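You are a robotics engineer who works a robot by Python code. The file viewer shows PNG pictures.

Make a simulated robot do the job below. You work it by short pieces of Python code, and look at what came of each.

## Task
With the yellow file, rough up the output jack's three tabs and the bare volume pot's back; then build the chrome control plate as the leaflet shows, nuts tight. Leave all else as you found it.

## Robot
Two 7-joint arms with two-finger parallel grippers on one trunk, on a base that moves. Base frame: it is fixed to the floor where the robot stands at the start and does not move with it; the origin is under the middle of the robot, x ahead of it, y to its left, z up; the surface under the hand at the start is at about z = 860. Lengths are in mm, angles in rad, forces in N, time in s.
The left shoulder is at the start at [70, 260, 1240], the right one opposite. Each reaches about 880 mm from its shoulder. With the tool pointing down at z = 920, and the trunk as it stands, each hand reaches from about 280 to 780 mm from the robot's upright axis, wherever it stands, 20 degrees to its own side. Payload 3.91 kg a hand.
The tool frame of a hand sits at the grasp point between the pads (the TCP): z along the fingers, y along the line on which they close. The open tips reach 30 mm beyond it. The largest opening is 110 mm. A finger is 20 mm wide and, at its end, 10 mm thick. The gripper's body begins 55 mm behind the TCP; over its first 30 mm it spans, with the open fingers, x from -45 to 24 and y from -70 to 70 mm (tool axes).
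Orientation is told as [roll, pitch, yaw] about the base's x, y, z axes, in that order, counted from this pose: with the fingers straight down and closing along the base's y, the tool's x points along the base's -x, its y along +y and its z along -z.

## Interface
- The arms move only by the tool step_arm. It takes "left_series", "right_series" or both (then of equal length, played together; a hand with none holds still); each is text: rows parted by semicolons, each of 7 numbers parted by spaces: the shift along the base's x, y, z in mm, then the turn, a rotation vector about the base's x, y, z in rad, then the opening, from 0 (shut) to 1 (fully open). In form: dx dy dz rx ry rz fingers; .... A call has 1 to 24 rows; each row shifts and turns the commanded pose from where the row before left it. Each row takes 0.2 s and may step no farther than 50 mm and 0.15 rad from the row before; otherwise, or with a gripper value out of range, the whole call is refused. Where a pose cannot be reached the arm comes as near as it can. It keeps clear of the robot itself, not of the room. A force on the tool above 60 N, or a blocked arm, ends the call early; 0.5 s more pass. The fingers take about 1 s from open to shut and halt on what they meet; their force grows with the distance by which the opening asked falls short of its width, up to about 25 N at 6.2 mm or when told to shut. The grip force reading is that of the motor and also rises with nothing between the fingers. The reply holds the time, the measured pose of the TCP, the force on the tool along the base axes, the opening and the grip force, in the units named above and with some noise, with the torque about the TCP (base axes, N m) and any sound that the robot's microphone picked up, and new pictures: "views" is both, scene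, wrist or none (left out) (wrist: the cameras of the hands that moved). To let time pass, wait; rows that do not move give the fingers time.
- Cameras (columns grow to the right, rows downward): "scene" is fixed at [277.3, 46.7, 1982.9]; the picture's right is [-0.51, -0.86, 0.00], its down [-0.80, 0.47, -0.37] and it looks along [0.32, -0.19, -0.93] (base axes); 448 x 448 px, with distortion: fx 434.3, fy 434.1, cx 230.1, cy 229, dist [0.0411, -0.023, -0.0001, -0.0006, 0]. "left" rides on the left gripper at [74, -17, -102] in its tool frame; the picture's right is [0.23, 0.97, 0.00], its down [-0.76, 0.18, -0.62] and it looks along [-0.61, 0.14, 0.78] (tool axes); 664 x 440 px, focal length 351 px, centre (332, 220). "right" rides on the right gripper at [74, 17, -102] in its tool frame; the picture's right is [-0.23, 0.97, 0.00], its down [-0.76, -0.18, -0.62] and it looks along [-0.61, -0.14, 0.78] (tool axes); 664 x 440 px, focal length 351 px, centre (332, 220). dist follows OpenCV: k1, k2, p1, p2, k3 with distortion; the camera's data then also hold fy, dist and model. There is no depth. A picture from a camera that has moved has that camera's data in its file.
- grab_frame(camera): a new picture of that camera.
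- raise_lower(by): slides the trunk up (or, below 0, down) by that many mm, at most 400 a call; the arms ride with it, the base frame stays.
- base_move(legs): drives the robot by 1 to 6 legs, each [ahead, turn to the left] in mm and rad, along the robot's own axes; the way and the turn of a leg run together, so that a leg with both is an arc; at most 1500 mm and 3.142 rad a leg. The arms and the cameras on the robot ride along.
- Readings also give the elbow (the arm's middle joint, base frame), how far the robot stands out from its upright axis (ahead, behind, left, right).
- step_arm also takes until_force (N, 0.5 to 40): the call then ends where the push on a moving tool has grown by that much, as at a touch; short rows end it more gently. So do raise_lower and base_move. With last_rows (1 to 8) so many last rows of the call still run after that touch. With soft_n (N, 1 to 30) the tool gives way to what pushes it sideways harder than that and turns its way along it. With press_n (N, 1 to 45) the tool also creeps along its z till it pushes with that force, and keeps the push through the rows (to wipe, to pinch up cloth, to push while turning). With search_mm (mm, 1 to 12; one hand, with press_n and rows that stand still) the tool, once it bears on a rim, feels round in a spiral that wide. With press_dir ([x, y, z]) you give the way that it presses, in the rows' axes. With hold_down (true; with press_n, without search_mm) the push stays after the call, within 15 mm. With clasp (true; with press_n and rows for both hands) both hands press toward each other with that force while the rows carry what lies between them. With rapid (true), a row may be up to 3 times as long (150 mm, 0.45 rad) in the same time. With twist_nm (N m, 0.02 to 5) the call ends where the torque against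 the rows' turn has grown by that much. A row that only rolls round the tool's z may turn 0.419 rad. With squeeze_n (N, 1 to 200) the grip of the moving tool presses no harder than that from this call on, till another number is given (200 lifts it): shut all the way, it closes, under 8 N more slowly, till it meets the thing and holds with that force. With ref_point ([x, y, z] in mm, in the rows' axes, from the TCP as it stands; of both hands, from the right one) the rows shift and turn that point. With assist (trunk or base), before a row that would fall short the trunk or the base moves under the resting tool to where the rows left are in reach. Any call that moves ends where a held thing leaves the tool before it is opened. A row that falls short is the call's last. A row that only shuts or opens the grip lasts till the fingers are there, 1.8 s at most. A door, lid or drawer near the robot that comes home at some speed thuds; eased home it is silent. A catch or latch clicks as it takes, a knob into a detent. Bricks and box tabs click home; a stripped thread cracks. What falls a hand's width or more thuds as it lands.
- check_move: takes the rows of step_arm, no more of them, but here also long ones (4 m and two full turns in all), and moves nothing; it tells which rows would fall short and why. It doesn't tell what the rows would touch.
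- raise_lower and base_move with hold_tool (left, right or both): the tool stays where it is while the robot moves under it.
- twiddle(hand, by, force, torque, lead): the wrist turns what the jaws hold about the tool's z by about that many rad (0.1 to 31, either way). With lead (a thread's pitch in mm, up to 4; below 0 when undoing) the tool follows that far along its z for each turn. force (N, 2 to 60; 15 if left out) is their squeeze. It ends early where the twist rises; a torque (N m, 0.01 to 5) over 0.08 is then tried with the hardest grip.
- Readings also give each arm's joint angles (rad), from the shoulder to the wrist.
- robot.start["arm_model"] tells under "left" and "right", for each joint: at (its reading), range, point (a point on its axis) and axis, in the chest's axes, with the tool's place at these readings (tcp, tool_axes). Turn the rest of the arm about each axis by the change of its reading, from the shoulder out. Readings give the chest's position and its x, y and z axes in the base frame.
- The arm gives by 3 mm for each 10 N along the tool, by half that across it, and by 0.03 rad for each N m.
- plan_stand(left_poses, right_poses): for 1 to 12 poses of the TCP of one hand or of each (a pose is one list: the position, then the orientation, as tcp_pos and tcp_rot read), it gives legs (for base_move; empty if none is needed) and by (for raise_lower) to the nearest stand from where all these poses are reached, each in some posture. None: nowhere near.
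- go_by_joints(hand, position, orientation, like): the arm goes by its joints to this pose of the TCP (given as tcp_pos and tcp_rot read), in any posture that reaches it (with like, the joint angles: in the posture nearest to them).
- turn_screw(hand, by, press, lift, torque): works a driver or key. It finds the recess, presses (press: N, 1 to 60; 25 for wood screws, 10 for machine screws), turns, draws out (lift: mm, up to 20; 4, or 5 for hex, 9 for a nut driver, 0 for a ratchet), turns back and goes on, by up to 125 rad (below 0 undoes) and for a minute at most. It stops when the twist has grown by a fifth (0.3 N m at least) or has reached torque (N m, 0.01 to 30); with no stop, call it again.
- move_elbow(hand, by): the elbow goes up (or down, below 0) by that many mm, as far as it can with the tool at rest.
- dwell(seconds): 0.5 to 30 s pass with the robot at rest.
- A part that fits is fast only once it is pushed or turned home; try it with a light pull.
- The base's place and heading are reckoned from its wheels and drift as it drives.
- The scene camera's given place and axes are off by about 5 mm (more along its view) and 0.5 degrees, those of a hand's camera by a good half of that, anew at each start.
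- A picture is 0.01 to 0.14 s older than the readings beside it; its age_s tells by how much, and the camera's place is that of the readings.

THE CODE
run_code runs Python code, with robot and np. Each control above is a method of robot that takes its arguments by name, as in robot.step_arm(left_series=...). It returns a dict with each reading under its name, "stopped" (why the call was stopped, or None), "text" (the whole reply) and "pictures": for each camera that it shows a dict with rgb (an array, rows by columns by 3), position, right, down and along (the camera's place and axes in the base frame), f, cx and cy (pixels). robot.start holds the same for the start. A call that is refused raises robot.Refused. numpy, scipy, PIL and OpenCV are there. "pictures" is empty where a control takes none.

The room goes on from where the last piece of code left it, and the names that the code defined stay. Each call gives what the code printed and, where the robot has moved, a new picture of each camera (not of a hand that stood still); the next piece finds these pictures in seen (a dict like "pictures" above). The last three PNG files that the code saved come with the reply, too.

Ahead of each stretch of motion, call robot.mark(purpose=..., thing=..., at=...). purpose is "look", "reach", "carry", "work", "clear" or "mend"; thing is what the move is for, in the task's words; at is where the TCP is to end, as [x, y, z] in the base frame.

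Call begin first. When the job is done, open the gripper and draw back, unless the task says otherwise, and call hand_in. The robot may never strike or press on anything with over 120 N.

Request:
begin()

```text
The code runs in /workdir/runs/start0.
clock: 0.0
left_tcp_pos: [488.9, 364.6, 1043.2]
left_tcp_rot: [-0.001, 0.001, 0.0]
left_force: [-0.9, 0.0, -0.8]
left_ft_torque: [-0.02, 0.01, 0.02]
left_opening: 110.0
left_gripper_force: 0.1
left_joint angles: [1.946, 0.871, -1.897, 1.901, -1.459, 0.215, 2.573]
left_elbow: [320.7, 531.0, 1326.6]
right_tcp_pos: [522.2, -68.8, 1115.2]
right_tcp_rot: [0.0, 0.0, -0.001]
right_force: [0.0, 0.6, -0.2]
right_ft_torque: [0.01, 0.01, 0.01]
right_opening: 110.0
right_gripper_force: 0.1
right_joint angles: [2.349, -0.012, -2.395, 1.703, -0.658, 0.677, -3.011]
right_elbow: [355.6, -232.9, 1487.8]
trunk travel left (down, up): [-750.0, 190.0]
robot x, y, heading: [-0.2, 1.8, 0.002]
stands out: [570.0, 284.0, 608.0, 328.0]
chest position: [-0.4, 0.3, 1240.3]
chest axes: [[1.0, 0.0, -0.0002], [0.0, 1.0, -0.0002], [0.0002, 0.0002, 1.0]]
at 0 s; pictures: scene, right, left
```

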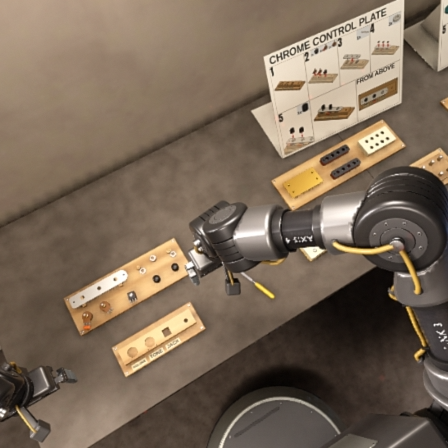

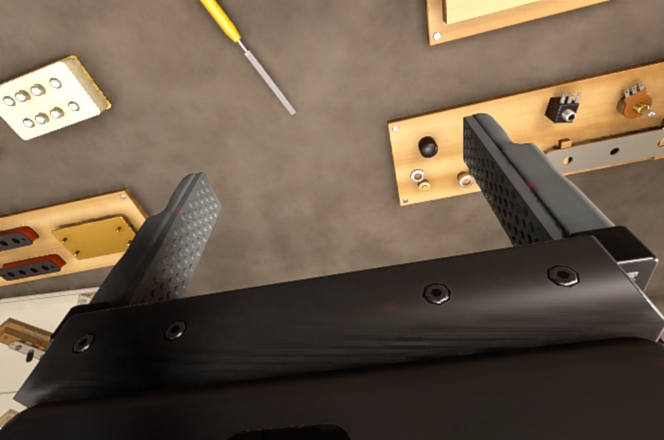

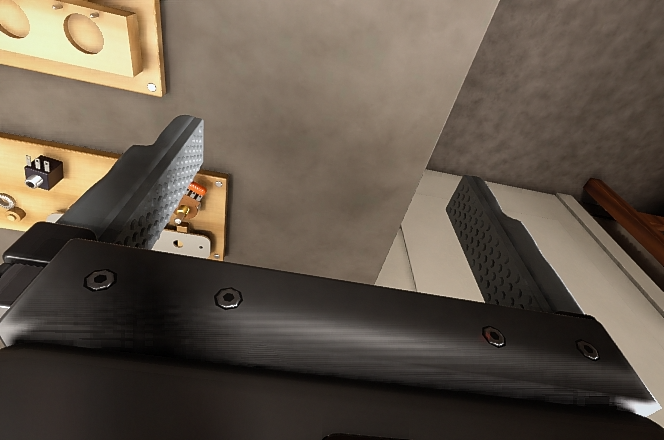

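```python
from PIL import Image
import cv2, json
S=robot.start
print(S.keys())
for k,v in S['pictures'].items():
    print(k,{a:(b if a!='rgb' else b.shape) for a,b in v.items()})
print(S['arm_model'])
def crop(img,box,s,name):
    im=Image.fromarray(img).crop(box); im=im.resize((int(im.width*s),int(im.height*s)),Image.LANCZOS); im.save(name)
sc=S['pictures']['scene']['rgb']
crop(sc,(250,0,448,170),6,'a.png')
crop(sc,(50,220,230,390),6,'b.png')
crop(sc,(0,0,448,448),2.5,'c.png')
```

```text
dict_keys(['stopped', 'text', 'clock', 'left_tcp_pos', 'left_tcp_rot', 'left_force', 'left_ft_torque', 'left_opening', 'left_gripper_force', 'left_joint angles', 'left_elbow', 'right_tcp_pos', 'right_tcp_rot', 'right_force', 'right_ft_torque', 'right_opening', 'right_gripper_force', 'right_joint angles', 'right_elbow', 'trunk travel left (down, up)', 'robot x, y, heading', 'stands out', 'chest position', 'chest axes', 'pictures', 'arm_model'])
scene {'position': array([ 277.3,   46.7, 1982.9]), 'right': array([-0.5098, -0.8603,  0.    ]), 'down': array([-0.7993,  0.4737, -0.3697]), 'along': array([ 0.318 , -0.1885, -0.9292]), 'f': 434.3, 'cx': 230.1, 'cy': 229.0, 'fy': 434.1, 'dist': array([ 0.0411, -0.023 , -0.0001, -0.0006,  0.    ]), 'model': 'radial', 'age_s': 0.048, 'rgb': (448, 448, 3)}
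right {'position': array([ 448.1,  -51.1, 1216.8]), 'right': array([ 2.276e-01,  9.737e-01, -2.000e-04]), 'down': array([ 0.7609, -0.1777,  0.6241]), 'along': array([ 0.6077, -0.1421, -0.7814]), 'f': 350.6, 'cx': 332.0, 'cy': 220.0, 'age_s': 0.025, 'rgb': (440, 664, 3)}
left {'position': array([ 416.2,  349.5, 1146.1]), 'right': array([-2.269e-01,  9.739e-01, -2.000e-04]), 'down': array([0.762 , 0.1777, 0.6226]), 'along': array([ 0.6065,  0.1411, -0.7825]), 'f': 350.6, 'cx': 332.0, 'cy': 220.0, 'age_s': 0.028, 'rgb': (440, 664, 3)}
{'left': {'at': [1.94604, 0.87162, -1.89805, 1.90049, -1.45997, 0.21398, 2.57227], 'range': [[-1.15192, 2.96706], [-0.40143, 2.56563], [-2.56563, 2.56563], [0.03491, 2.51327], [-1.46608, 1.46608], [-2.00713, 2.00713], [-3.00197, 3.00197]], 'point': [[69.8, 187.6, 0.1], [69.8, 259.9, 0.1], [137.8, 346.8, 26.9], [320.9, 530.6, 88.4], [475.4, 355.6, 69.9], [489.3, 364.5, -5.8], [489.3, 364.5, -60.8]], 'axis': [[0.0, -1.0, -0.0002], [-0.3666, -0.0002, 0.9304], [-0.5988, -0.7653, -0.2361], [0.1183, 0.207, -0.9712], [-0.823, -0.5268, -0.2126], [-0.5391, 0.8423, -0.0001], [-0.0002, -0.0001, 1.0]], 'slides': [False, False, False, False, False, False, False], 'tcp': [489.3, 364.5, -195.8], 'tool_axes': [[-1.0, 0.0, -0.0002], [0.0, 1.0, 0.0001], [0.0002, 0.0001, -1.0]]}, 'right': {'at': [2.34921, -0.01292, -2.39494, 1.70362, -0.65869, 0.67632, -3.00999], 'range': [[-1.15192, 2.96706], [-0.40143, 2.56563], [-2.56563, 2.56563], [0.03491, 2.51327], [-1.46608, 1.46608], [-2.00713, 2.00713], [-3.00197, 3.00197]], 'point': [[69.8, -188.0, 0.1], [69.8, -260.4, 0.0], [150.6, -258.9, 79.8], [354.9, -234.5, 249.4], [474.2, -75.4, 125.6], [522.3, -69.1, 65.2], [522.3, -69.1, 10.2]], 'axis': [[0.0, -1.0, -0.0002], [0.7023, 0.0001, -0.7119], [0.7118, 0.0128, 0.7022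], [-0.4837, 0.7338, 0.477], [0.773, 0.1026, 0.6261], [-0.1313, 0.9913, -0.0004], [0.0002, -0.0003, -1.0]], 'slides': [False, False, False, False, False, False, False], 'tcp': [522.3, -69.1, -124.8], 'tool_axes': [[-1.0, 0.0, -0.0002], [0.0, 1.0, -0.0003], [0.0002, -0.0003, -1.0]]}}
at 0 s; pictures: a.png, b.png, c.png
```

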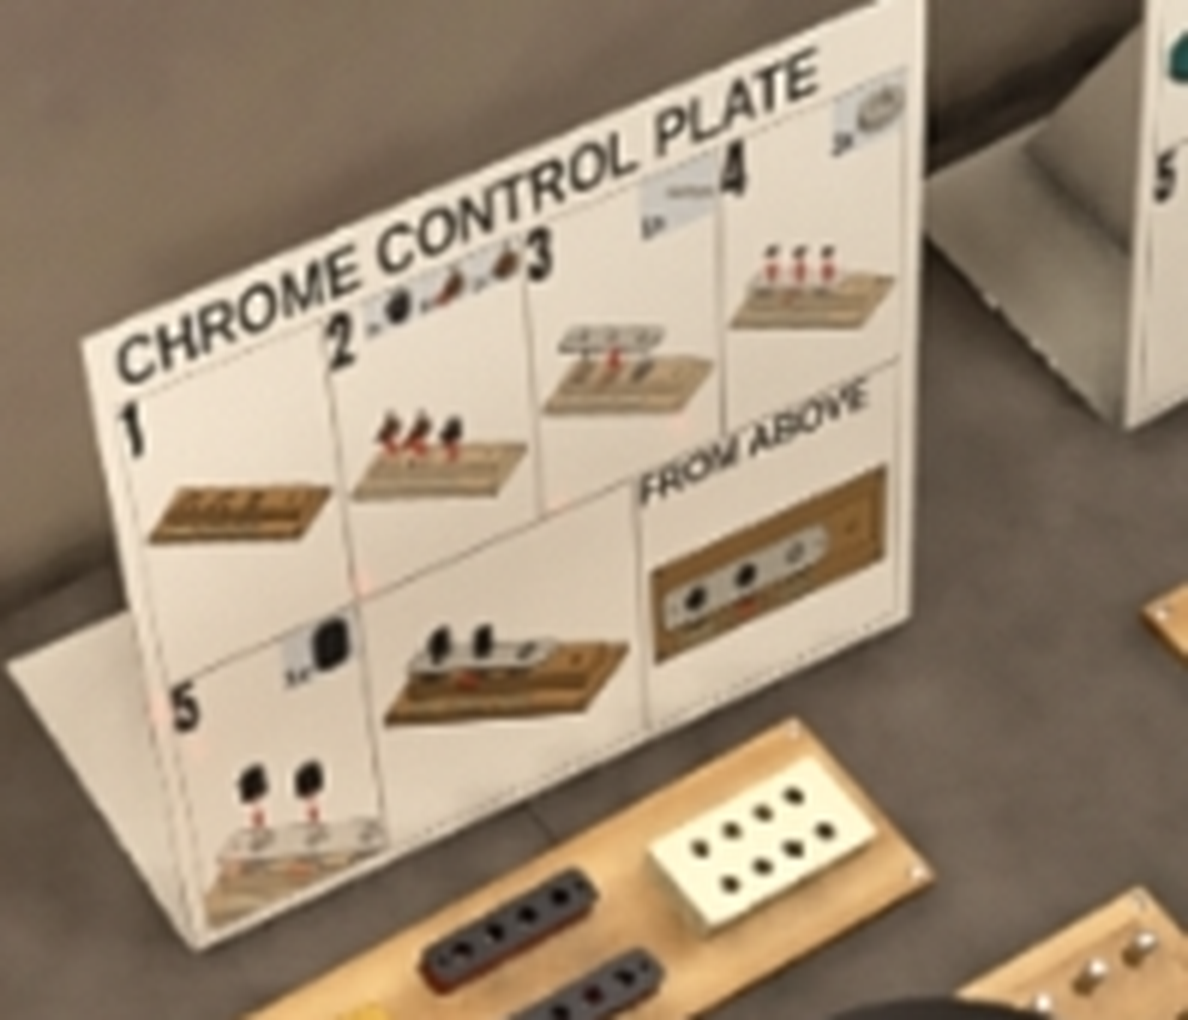

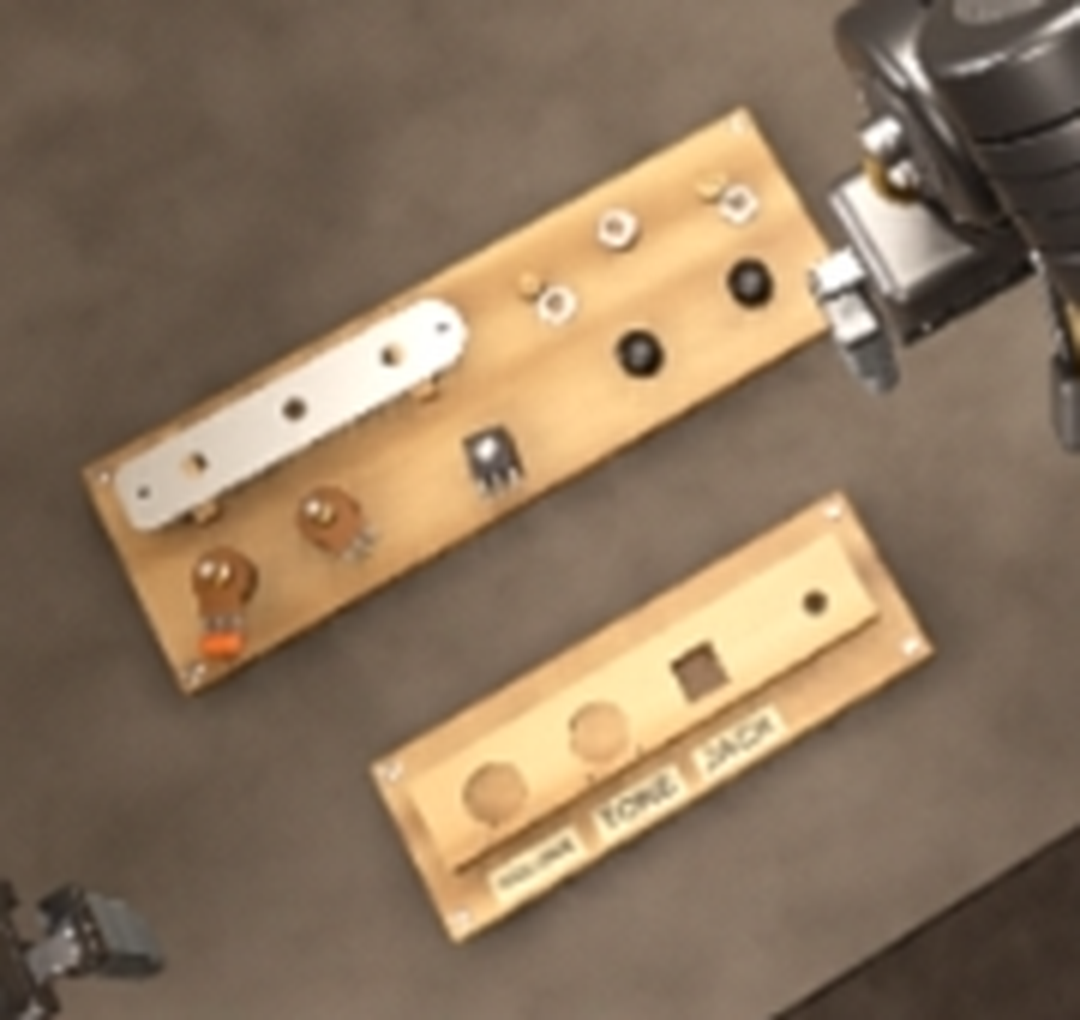

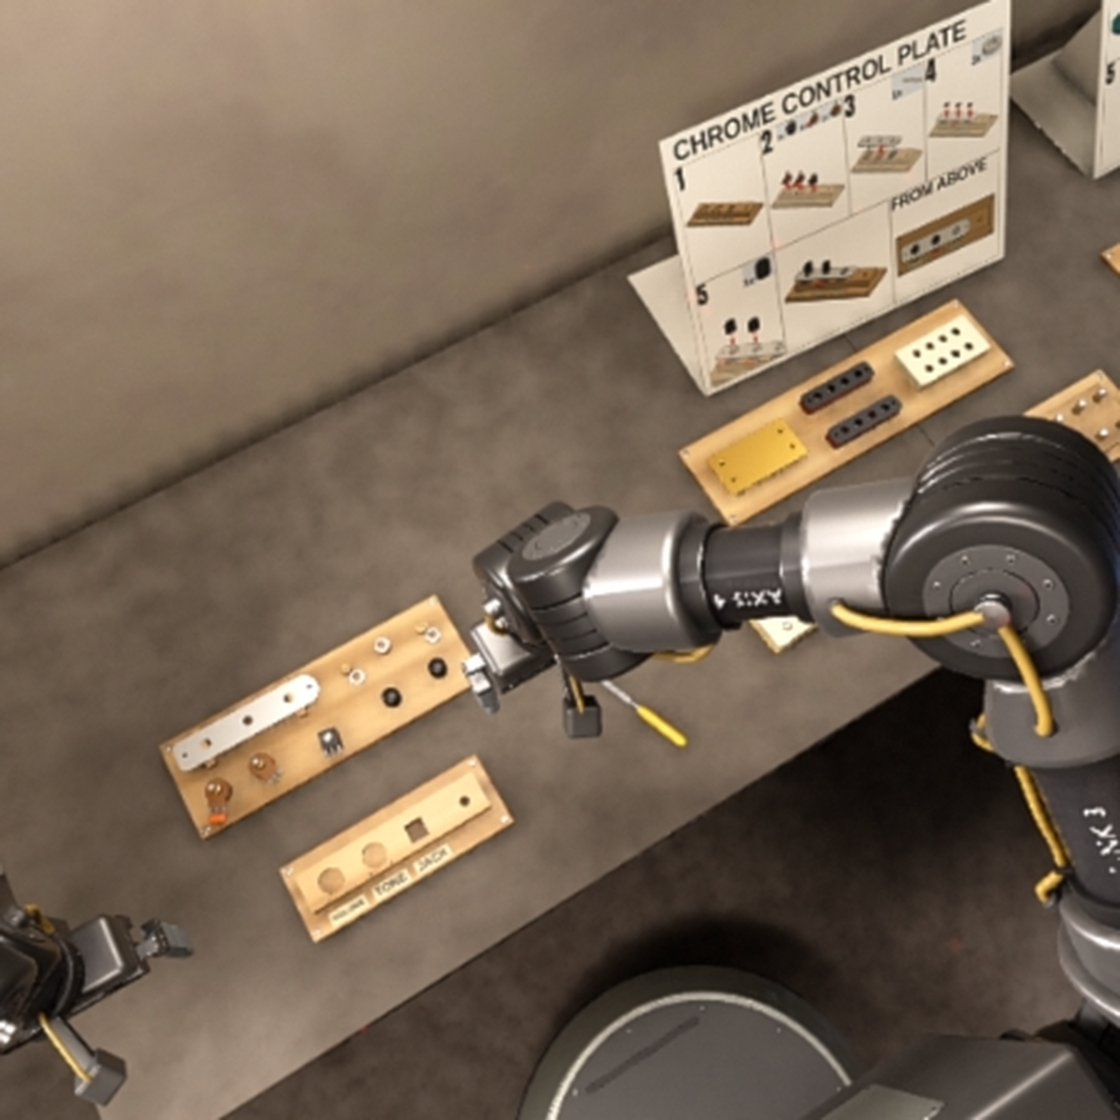

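```python
def avg(cam,n=6):
    fs=[robot.grab_frame(camera=cam) for i in range(n)]
    ps=[f['pictures'][cam] for f in fs]
    p=dict(ps[0]); p['rgb']=np.clip(np.mean([q['rgb'].astype(float) for q in ps],0)+.5,0,255).astype(np.uint8)
    for k in ['position','right','down','along']: p[k]=np.mean([q[k] for q in ps],0)
    return p
r=robot.grab_frame(camera='scene'); print(r.keys(), r['text'])
P0={c:avg(c) for c in ['scene','left','right']}
crop(P0['left']['rgb'],(0,0,260,280),4.5,'a.png')
crop(P0['right']['rgb'],(370,0,664,220),4.5,'b.png')
crop(P0['right']['rgb'],(160,0,340,130),6,'c.png')
```

```text
dict_keys(['stopped', 'text', 'taken', 'pictures']) taken
at 0 s; pictures: a.png, b.png, c.png
```

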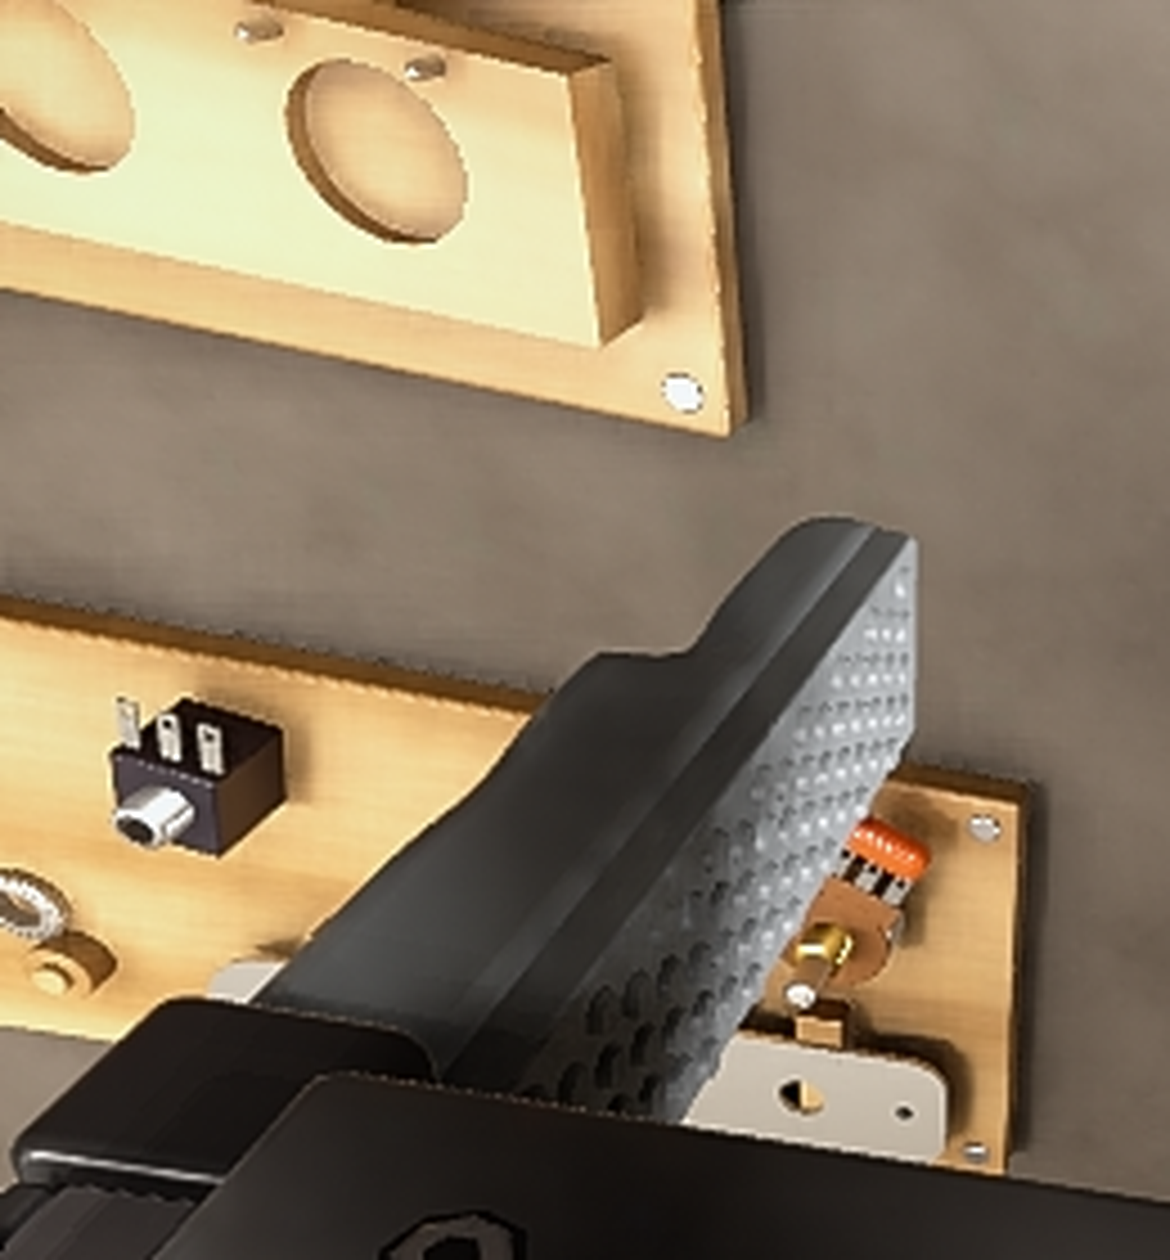

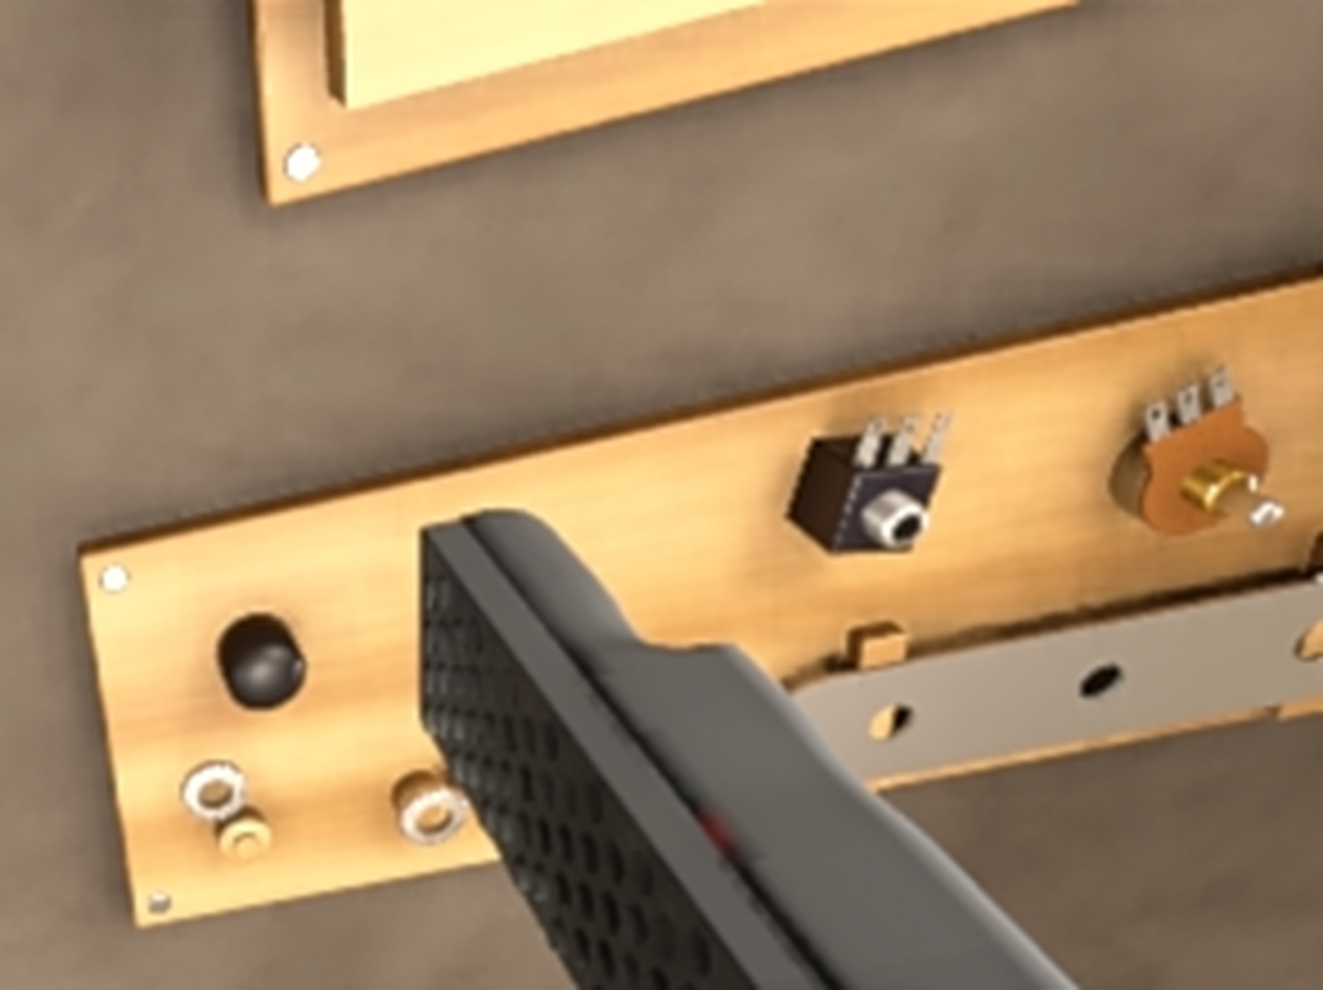

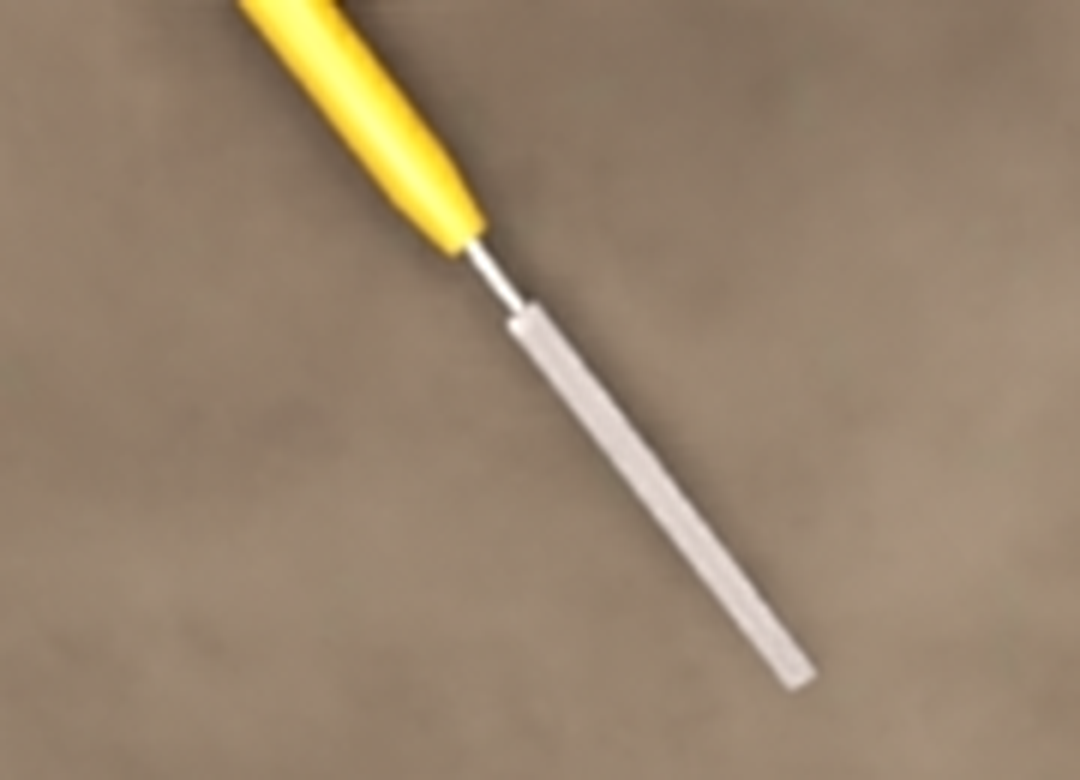

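```python
from scipy.spatial.transform import Rotation as Rot
from scipy.optimize import least_squares
from PIL import ImageDraw
def camR(p): 
    M=np.array([p['right'],p['down'],p['along']],float)
    u,s,vt=np.linalg.svd(M); return u@vt
def K(p): return np.array([[p['f'],0,p['cx']],[0,p.get('fy',p['f']),p['cy']],[0,0,1.]])
def ray(p,uv):
    d=p.get('dist',np.zeros(5))
    x=cv2.undistortPoints(np.array([[uv]],float),K(p),np.array(d,float))[0,0]
    v=camR(p).T@np.array([x[0],x[1],1.]); return np.array(p['position'],float),v/np.linalg.norm(v)
def onz(p,uv,z):
    o,v=ray(p,uv); return o+v*(z-o[2])/v[2]
def proj(p,X):
    X=np.atleast_2d(np.array(X,float)); c=(X-p['position'])@camR(p).T
    uv,_=cv2.projectPoints(c,np.zeros(3),np.zeros(3),K(p),np.array(p.get('dist',np.zeros(5)),float))
    return uv[:,0,:].squeeze()
def tri(obs):
    A=np.zeros((3,3));b=np.zeros(3)
    for p,uv in obs:
        o,v=ray(p,uv);M=np.eye(3)-np.outer(v,v);A+=M;b+=M@o
    X=np.linalg.solve(A,b)
    return X.round(1),[np.round(proj(p,X)-np.array(uv),1) for p,uv in obs]
def topview(p,x0,x1,y0,y1,z,s,name=None,grid=10):
    # picture: up=+x, left=+y
    W=int((y1-y0)*s);H=int((x1-x0)*s)
    yy=y1-(np.arange(W)+.5)/s; xx=x1-(np.arange(H)+.5)/s
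    X,Y=np.meshgrid(xx,yy,indexing='ij')
    uv=proj(p,np.c_[X.ravel(),Y.ravel(),np.full(X.size,z)]).reshape(H,W,2).astype(np.float32)
    im=cv2.remap(p['rgb'],uv[...,0],uv[...,1],cv2.INTER_CUBIC)
    I=Image.fromarray(im);d=ImageDraw.Draw(I)
    if grid:
        for x in np.arange(np.ceil(x0/grid)*grid,x1,grid):
            r=(x1-x)*s; d.line([(0,r),(8,r)],fill=(0,255,255)); d.text((10,r-5),str(int(x)),fill=(0,255,255))
            for y in np.arange(np.ceil(y0/grid)*grid,y1,grid):
                c=(y1-y)*s; d.line([(c-1,r),(c+1,r)],fill=(0,200,255)); d.line([(c,r-1),(c,r+1)],fill=(0,200,255))
        for y in np.arange(np.ceil(y0/grid)*grid,y1,grid):
            c=(y1-y)*s; d.line([(c,0),(c,8)],fill=(0,255,255)); d.text((c-8,10),str(int(y)),fill=(0,255,255))
    if name: I.save(name)
    return I
topview(P0['scene'],330,720,-180,360,868,2.4,'a.png',20)
topview(P0['left'],400,680,100,360,868,4,'b.png',20)
topview(P0['right'],400,680,-180,260,868,3,'c.png',20)
```

```text
at 0 s; pictures: a.png, b.png, c.png
```

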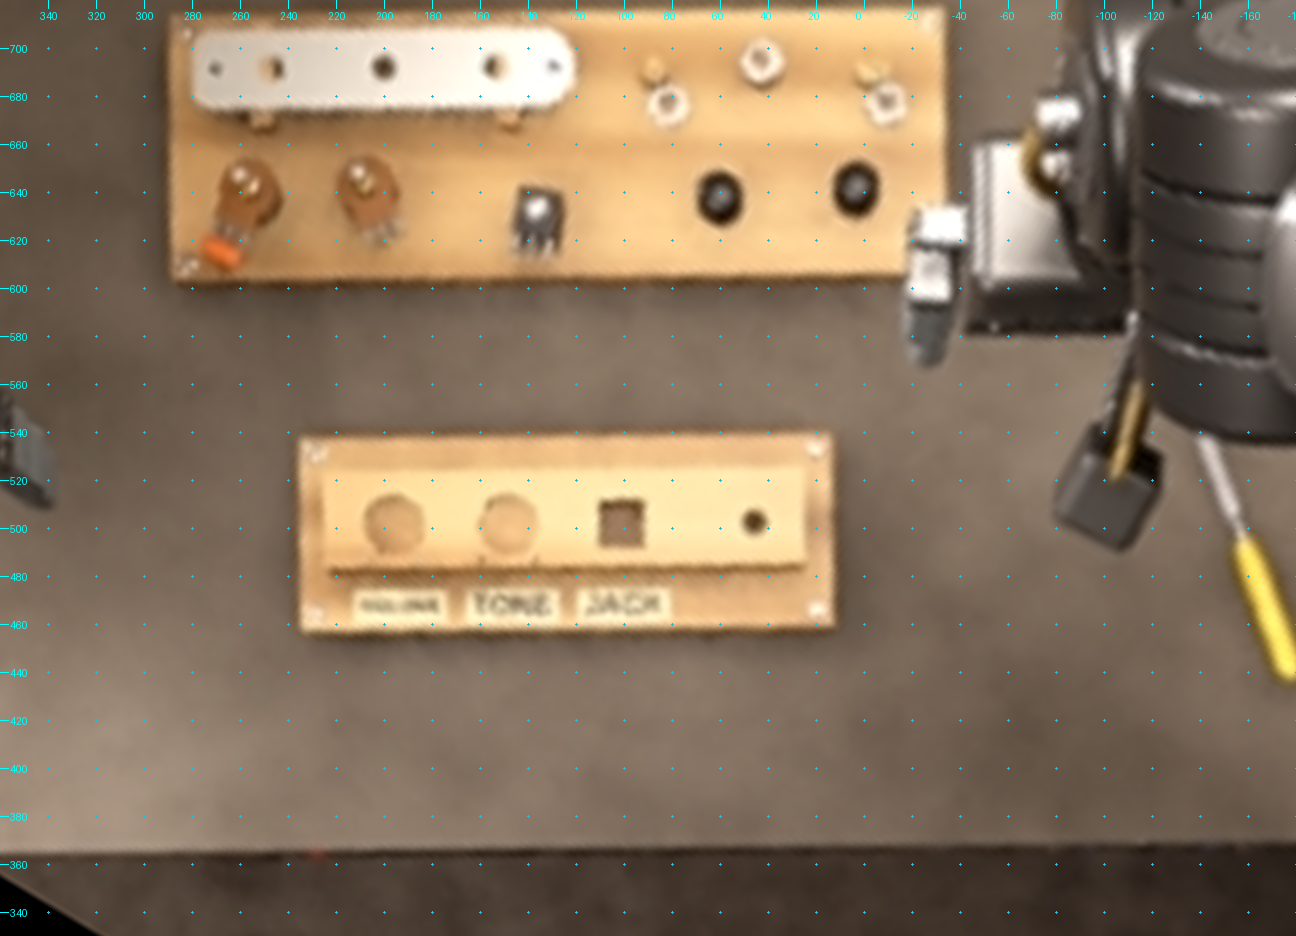

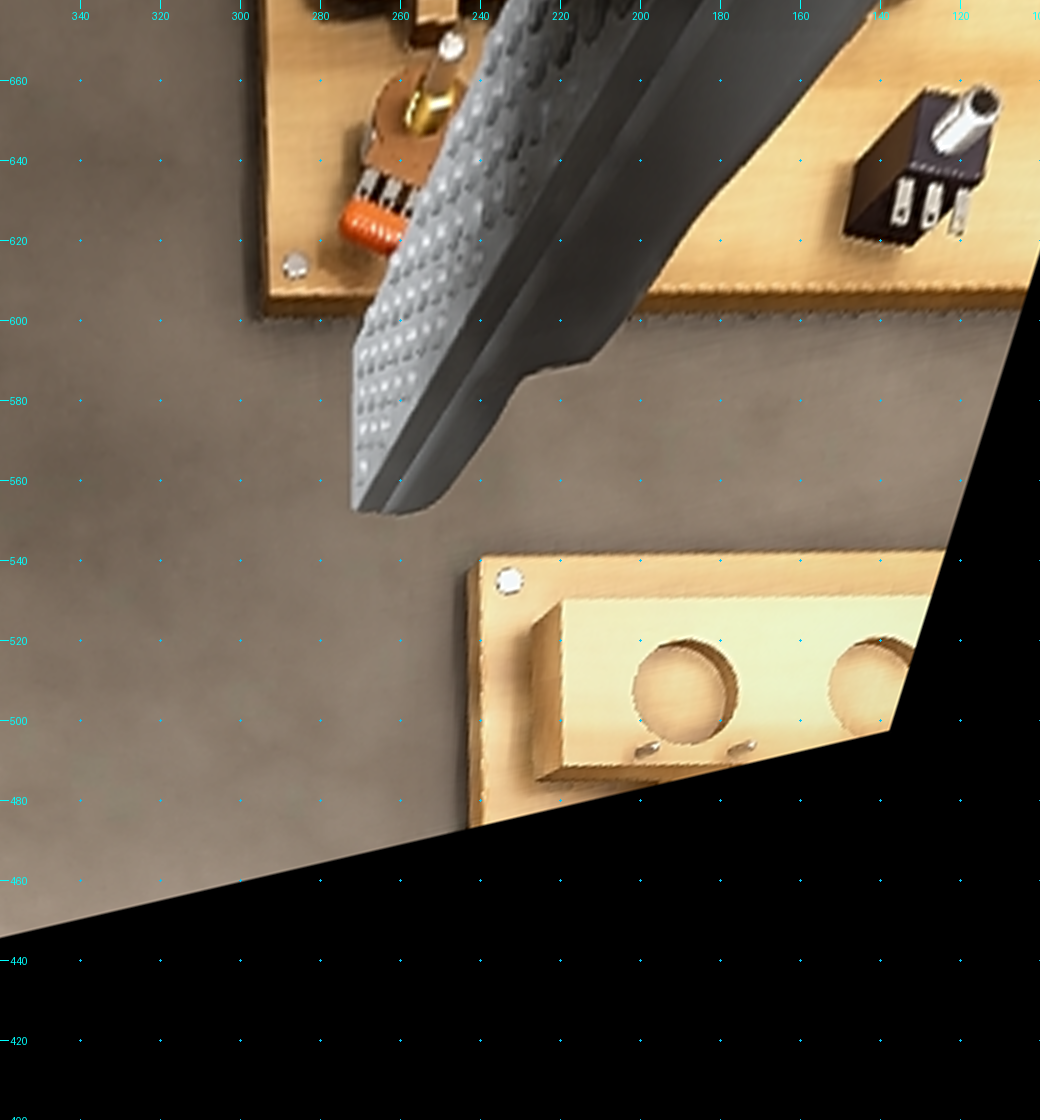

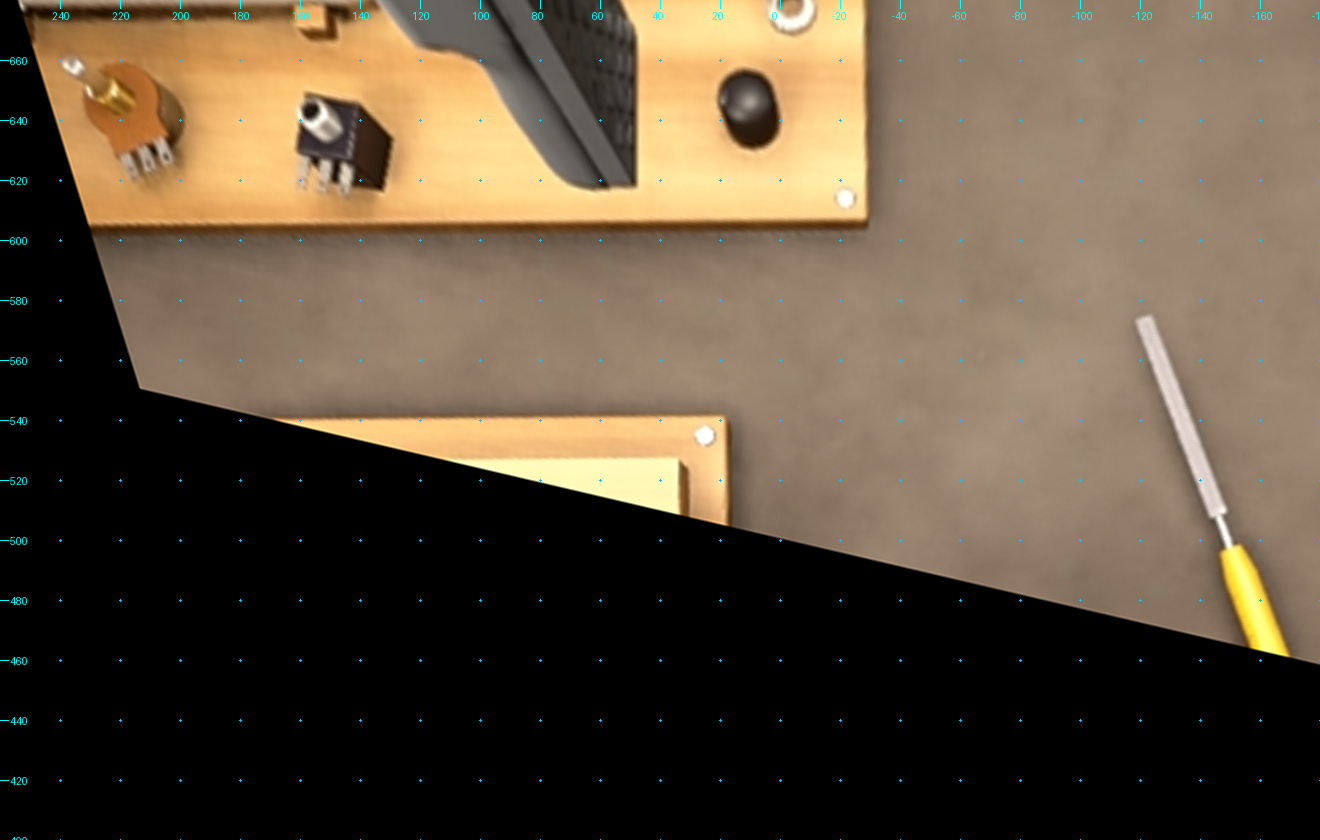

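```python
sc=P0['scene']
bl=(250+197/6,950/6); br=(250+910/6,617/6); tl=(250+82/6,342/6); 
BL=onz(sc,bl,860);BR=onz(sc,br,860);print(BL,BR)
for z in [1000,1030,1060,1090]: print(z,onz(sc,tl,z))
tr=(250+925/6,-14/6)
src=np.float32([tl,tr,br,bl])-0.5; W,H=1400,1000
M=cv2.getPerspectiveTransform(src,np.float32([[0,0],[W,0],[W,H],[0,H]]))
big=avg('scene',16)
Image.fromarray(cv2.warpPerspective(big['rgb'],M,(W,H),flags=cv2.INTER_LANCZOS4)).save('a.png')
topview(big,330,900,-700,-100,865,2,'b.png',50)
crop(P0['right']['rgb'],(0,40,170,440),3,'c.png')
```

```text
[ 776.19945368 -431.10156135  860.        ] [ 753.18516805 -857.43044972  860.        ]
1000 [1021.93587173 -506.77042418 1000.        ]
1030 [ 999.20815156 -489.87744145 1030.        ]
1060 [ 976.4804314  -472.98445872 1060.        ]
1090 [ 953.75271123 -456.09147599 1090.        ]
at 0 s; pictures: a.png, b.png, c.png
```

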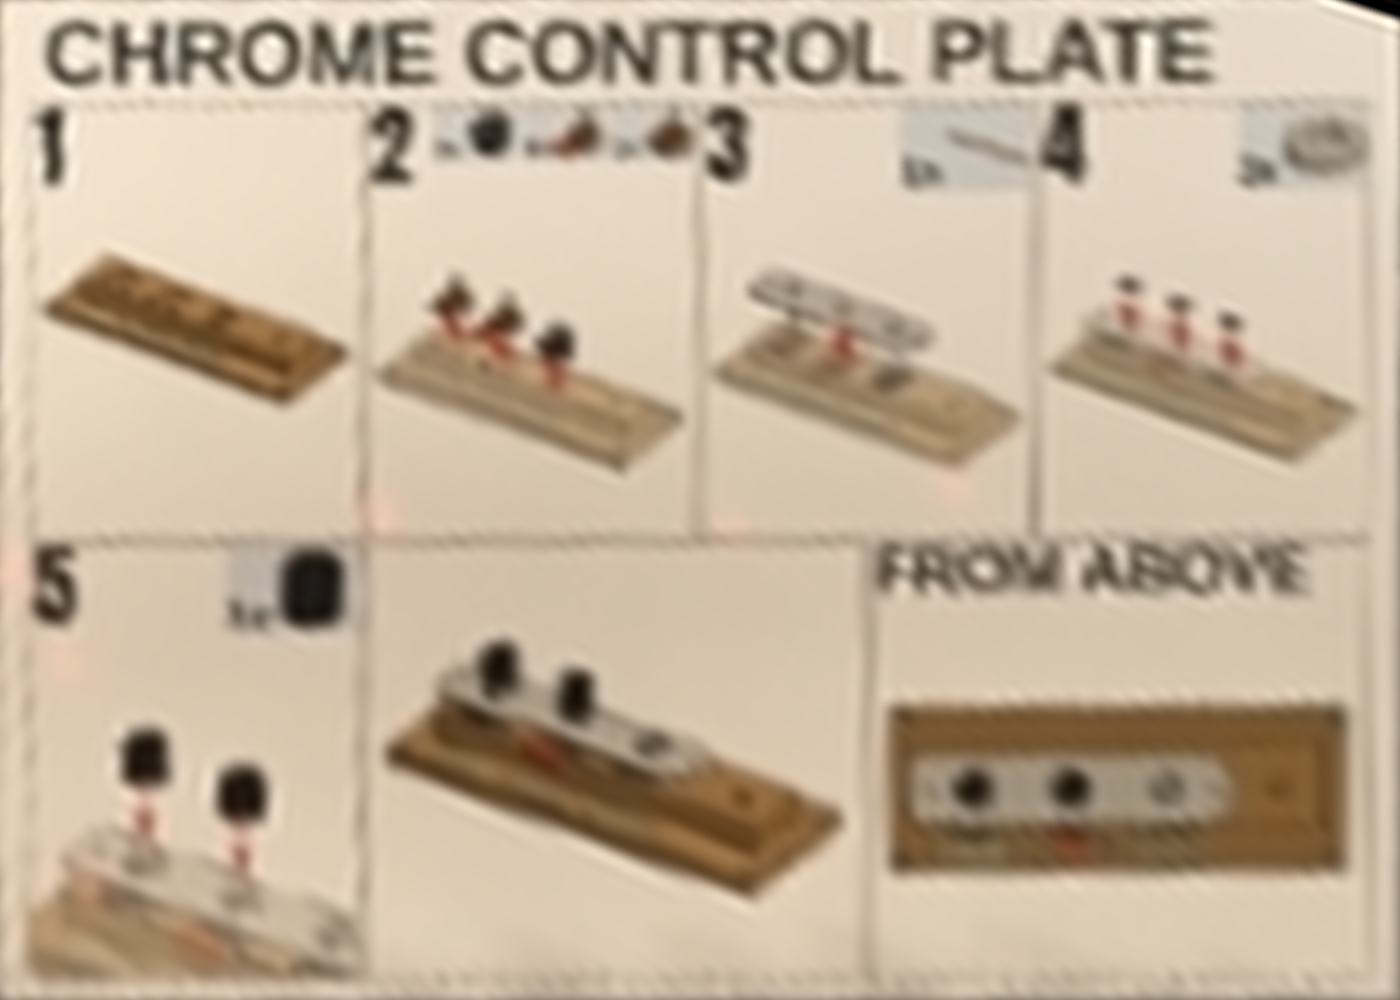

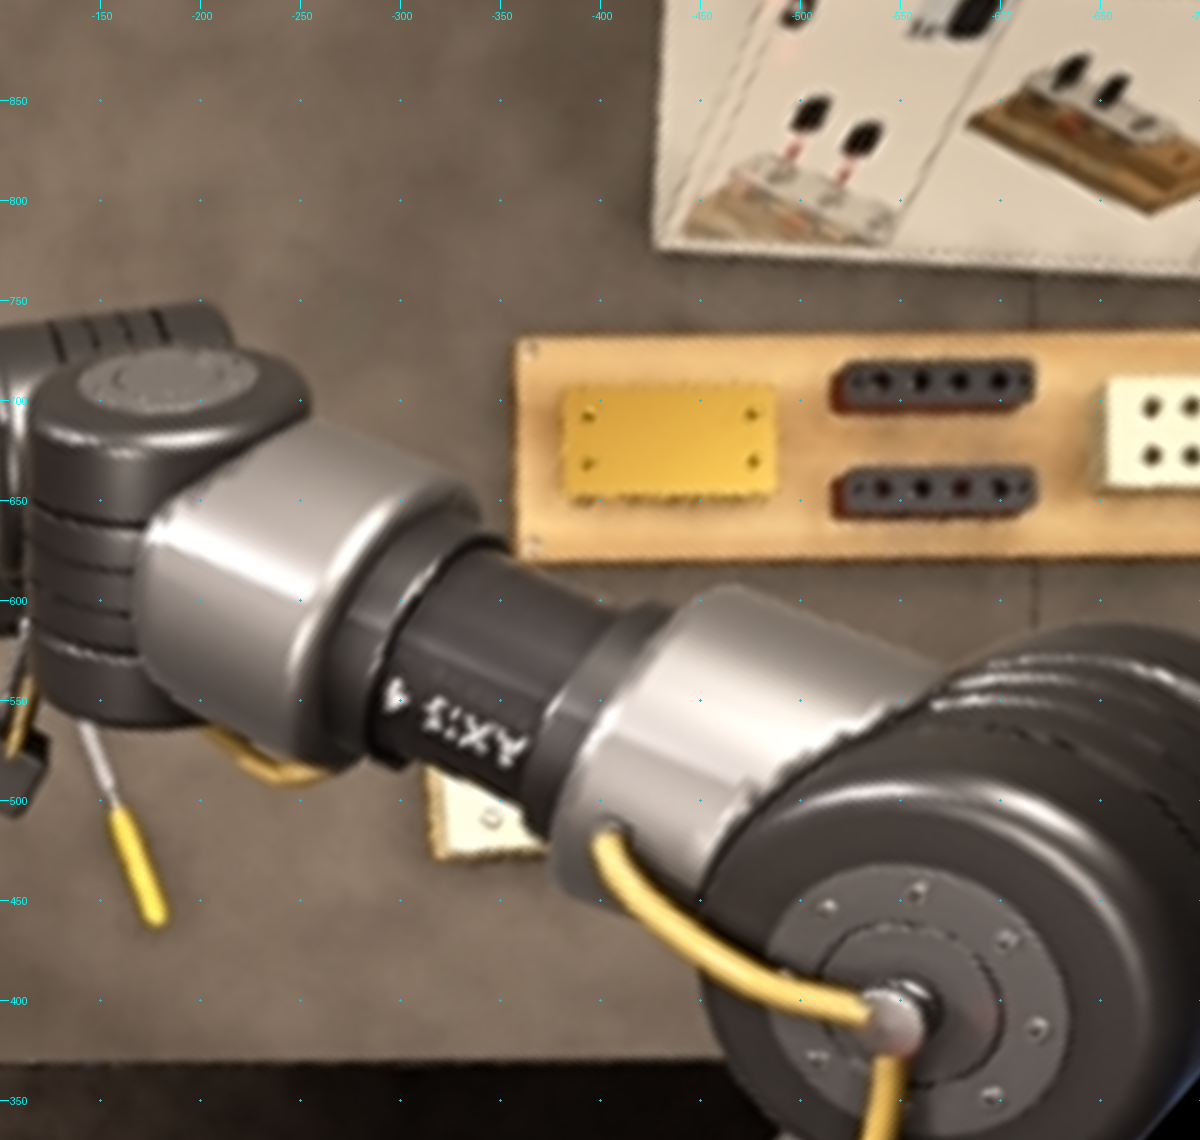

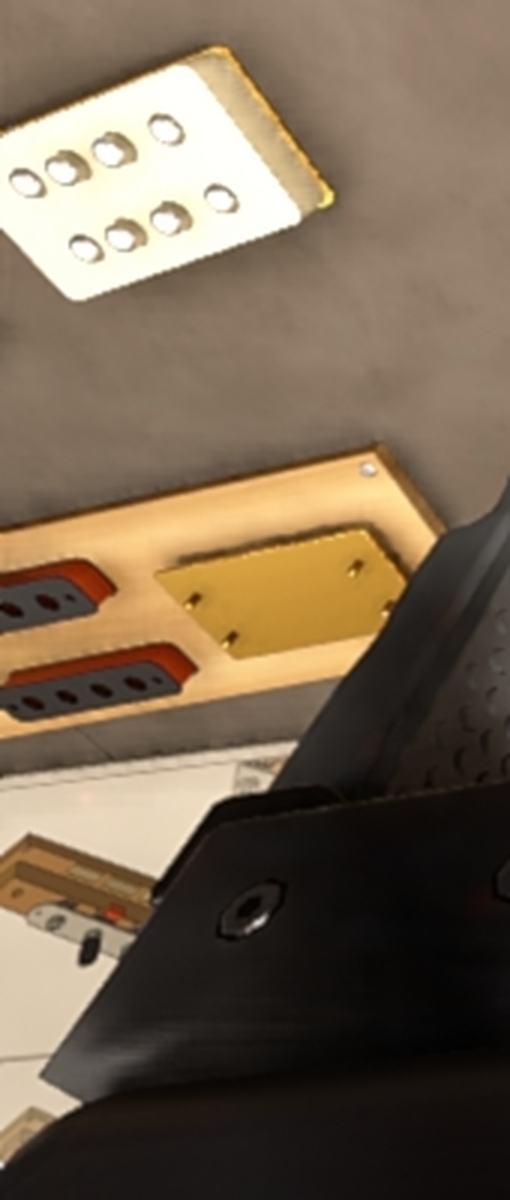

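```python
R0=np.diag([-1.,1,-1])
def RPY(r,p,y): return Rot.from_euler('xyz',[r,p,y]).as_matrix()@R0
def toRPY(R): return Rot.from_matrix(R@R0.T).as_euler('xyz')
def Rax(z,x):
    z=np.array(z,float);z/=np.linalg.norm(z);x=np.array(x,float);x-=z*(x@z);x/=np.linalg.norm(x)
    return np.c_[x,np.cross(z,x),z]
ST={'r':S}; LOG=[]
CMD={h:[np.array(S[h+'_tcp_pos'],float),RPY(*S[h+'_tcp_rot']),1.0] for h in ['left','right']}
def meas(h,r=None):
    r=r or ST['r']; return np.array(r[h+'_tcp_pos'],float),RPY(*r[h+'_tcp_rot'])
def sync(h):
    p,R=meas(h); CMD[h][0]=p; CMD[h][1]=R
def show(r,hs=('left','right')):
    for h in hs:
        print(h,'pos',r[h+'_tcp_pos'],'rot',r[h+'_tcp_rot'],'F',r[h+'_force'],'T',r[h+'_ft_torque'],'open',r[h+'_opening'],'gf',r[h+'_gripper_force'])
    ex=[l for l in r['text'].split('\n') if not l.startswith(('left_','right_','trunk','robot x','stands','chest'))]
    print(ex,'stopped',r['stopped'])
from scipy.interpolate import PchipInterpolator
from scipy.spatial.transform import Slerp
def path(h,wps,v=40,w=0.13,n=None,start=None,ease=True):
    # wps: list of (pos,R or None,opening or None); smooth path through them; returns list of (p,R,o)
    s0=start or CMD[h]
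    P=[np.array(s0[0],float)];Rs=[s0[1]];O=[s0[2]]
    for p,R,o in wps:
        P.append(P[-1] if p is None else np.array(p,float));Rs.append(Rs[-1] if R is None else R);O.append(O[-1] if o is None else o)
    d=[max(np.linalg.norm(P[i+1]-P[i])/v,Rot.from_matrix(Rs[i+1]@Rs[i].T).magnitude()/w,1e-3) for i in range(len(P)-1)]
    T=np.r_[0,np.cumsum(d)]
    fp=PchipInterpolator(T,np.array(P)) if len(P)>2 else (lambda t:P[0]+(P[1]-P[0])*t/T[-1])
    fr=Slerp(T,Rot.from_matrix(Rs))
    N=n or int(np.ceil(T[-1]+(1.5 if ease and T[-1]>1.5 else 0)))
    N=max(N,1)
    while True:
        wt=np.ones(N)
        if ease and N>=4: wt[0]=wt[-1]=.45; wt[1]=wt[-2]=.85
        ts=np.minimum(np.cumsum(wt)/wt.sum()*T[-1],T[-1])
        out=[(np.array(fp(t)),fr(t).as_matrix(),float(np.interp(t,T,O))) for t in ts]
        q=[(P[0],Rs[0],0)]+out
        if all(np.linalg.norm(q[i+1][0]-q[i][0])<49 and Rot.from_matrix(q[i+1][1]@q[i][1].T).magnitude()<.148 for i in range(N)): return out
        N+=1
def rows(h,pts,start=None):
    p,R,_=start or CMD[h]; o=[]
    for q,Q,g in pts:
        d=q-p; rv=Rot.from_matrix(Q@R.T).as_rotvec()
        o.append('%.3f %.3f %.3f %.5f %.5f %.5f %.4f'%(*d,*rv,g)); p,R=q,Q
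    return '; '.join(o)
def run(left=None,right=None,quiet=False,**kw):
    D={k:v for k,v in (('left',left),('right',right)) if v is not None}
    N=max(len(v) for v in D.values())
    for k in D: D[k]=list(D[k])+[D[k][-1]]*(N-len(D[k]))
    nch=int(np.ceil(N/24)); sz=int(np.ceil(N/nch))
    for i in range(0,N,sz):
        a={k+'_series':rows(k,v[i:i+sz]) for k,v in D.items()}
        r=robot.step_arm(**a,**kw); ST['r']=r; LOG.append(r)
        for k,v in D.items():
            e=v[i:i+sz][-1]; CMD[k]=[e[0].copy(),e[1].copy(),e[2]]
            if r['stopped'] or any(x in kw for x in ('press_n','soft_n')): sync(k)
        if r['stopped']: break
    if not quiet: show(r,D.keys())
    return r
def check(left=None,right=None):
    D={k+'_series':rows(k,v) for k,v in (('left',left),('right',right)) if v is not None}
    print(robot.check_move(**D)['text'])
def hold(h,n=3,o=None): return [(CMD[h][0].copy(),CMD[h][1].copy(),CMD[h][2] if o is None else o)]*n
Rlook=RPY(0,-0.85,-0.35)
print(Rlook.round(2))
check(right=path('right',[((640,-560,1090),Rlook,1)]))
RfR=Rax((0,1,0),(-1,0,0)); RfL=Rax((0,-1,0),(0,0,1))
print(toRPY(RfR),toRPY(RfL))
check(right=[(np.array([460,-160,950.]),RPY(0,0,.36),1),(np.array([480,20,1080.]),RfR,1)])
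check(left=[(np.array([630,140,950.]),RPY(0,0,0),1),(np.array([540,100,1060.]),RfL,1)])
```

```text
[[-0.62  0.34  0.71]
 [ 0.23  0.94 -0.26]
 [-0.75  0.   -0.66]]
right hand would fall short: row 4, 5, 6, 7, 8, 9, 10, 11, 12, 13, 14 (row 4: joint 3, 7 at its end (1 is at the shoulder); short by 41.0 mm and 0.07 rad; another posture of the arm reaches the last pose; with assist the robot looks for a place from which the rows are in reach)
solution.py:74: UserWarning: Gimbal lock detected. Setting third angle to zero since it is not possible to uniquely determine all angles.
[1.57079633 0.         0.        ] [-1.57079633  1.57079633  0.        ]
right hand would fall short: row 1, 2 (row 1: joint 3, 7 at its end (1 is at the shoulder); short by 146.0 mm and 0.262 rad; another posture of the arm reaches the last pose; with assist the robot looks for a place from which the rows are in reach)
left hand would fall short: row 2 (row 2: joint 5, 7 at its end (1 is at the shoulder); short by 58.0 mm and 0.803 rad; another posture of the arm reaches the last pose; with assist the robot looks for a place from which the rows are in reach)
at 0 s; pictures: scene
```

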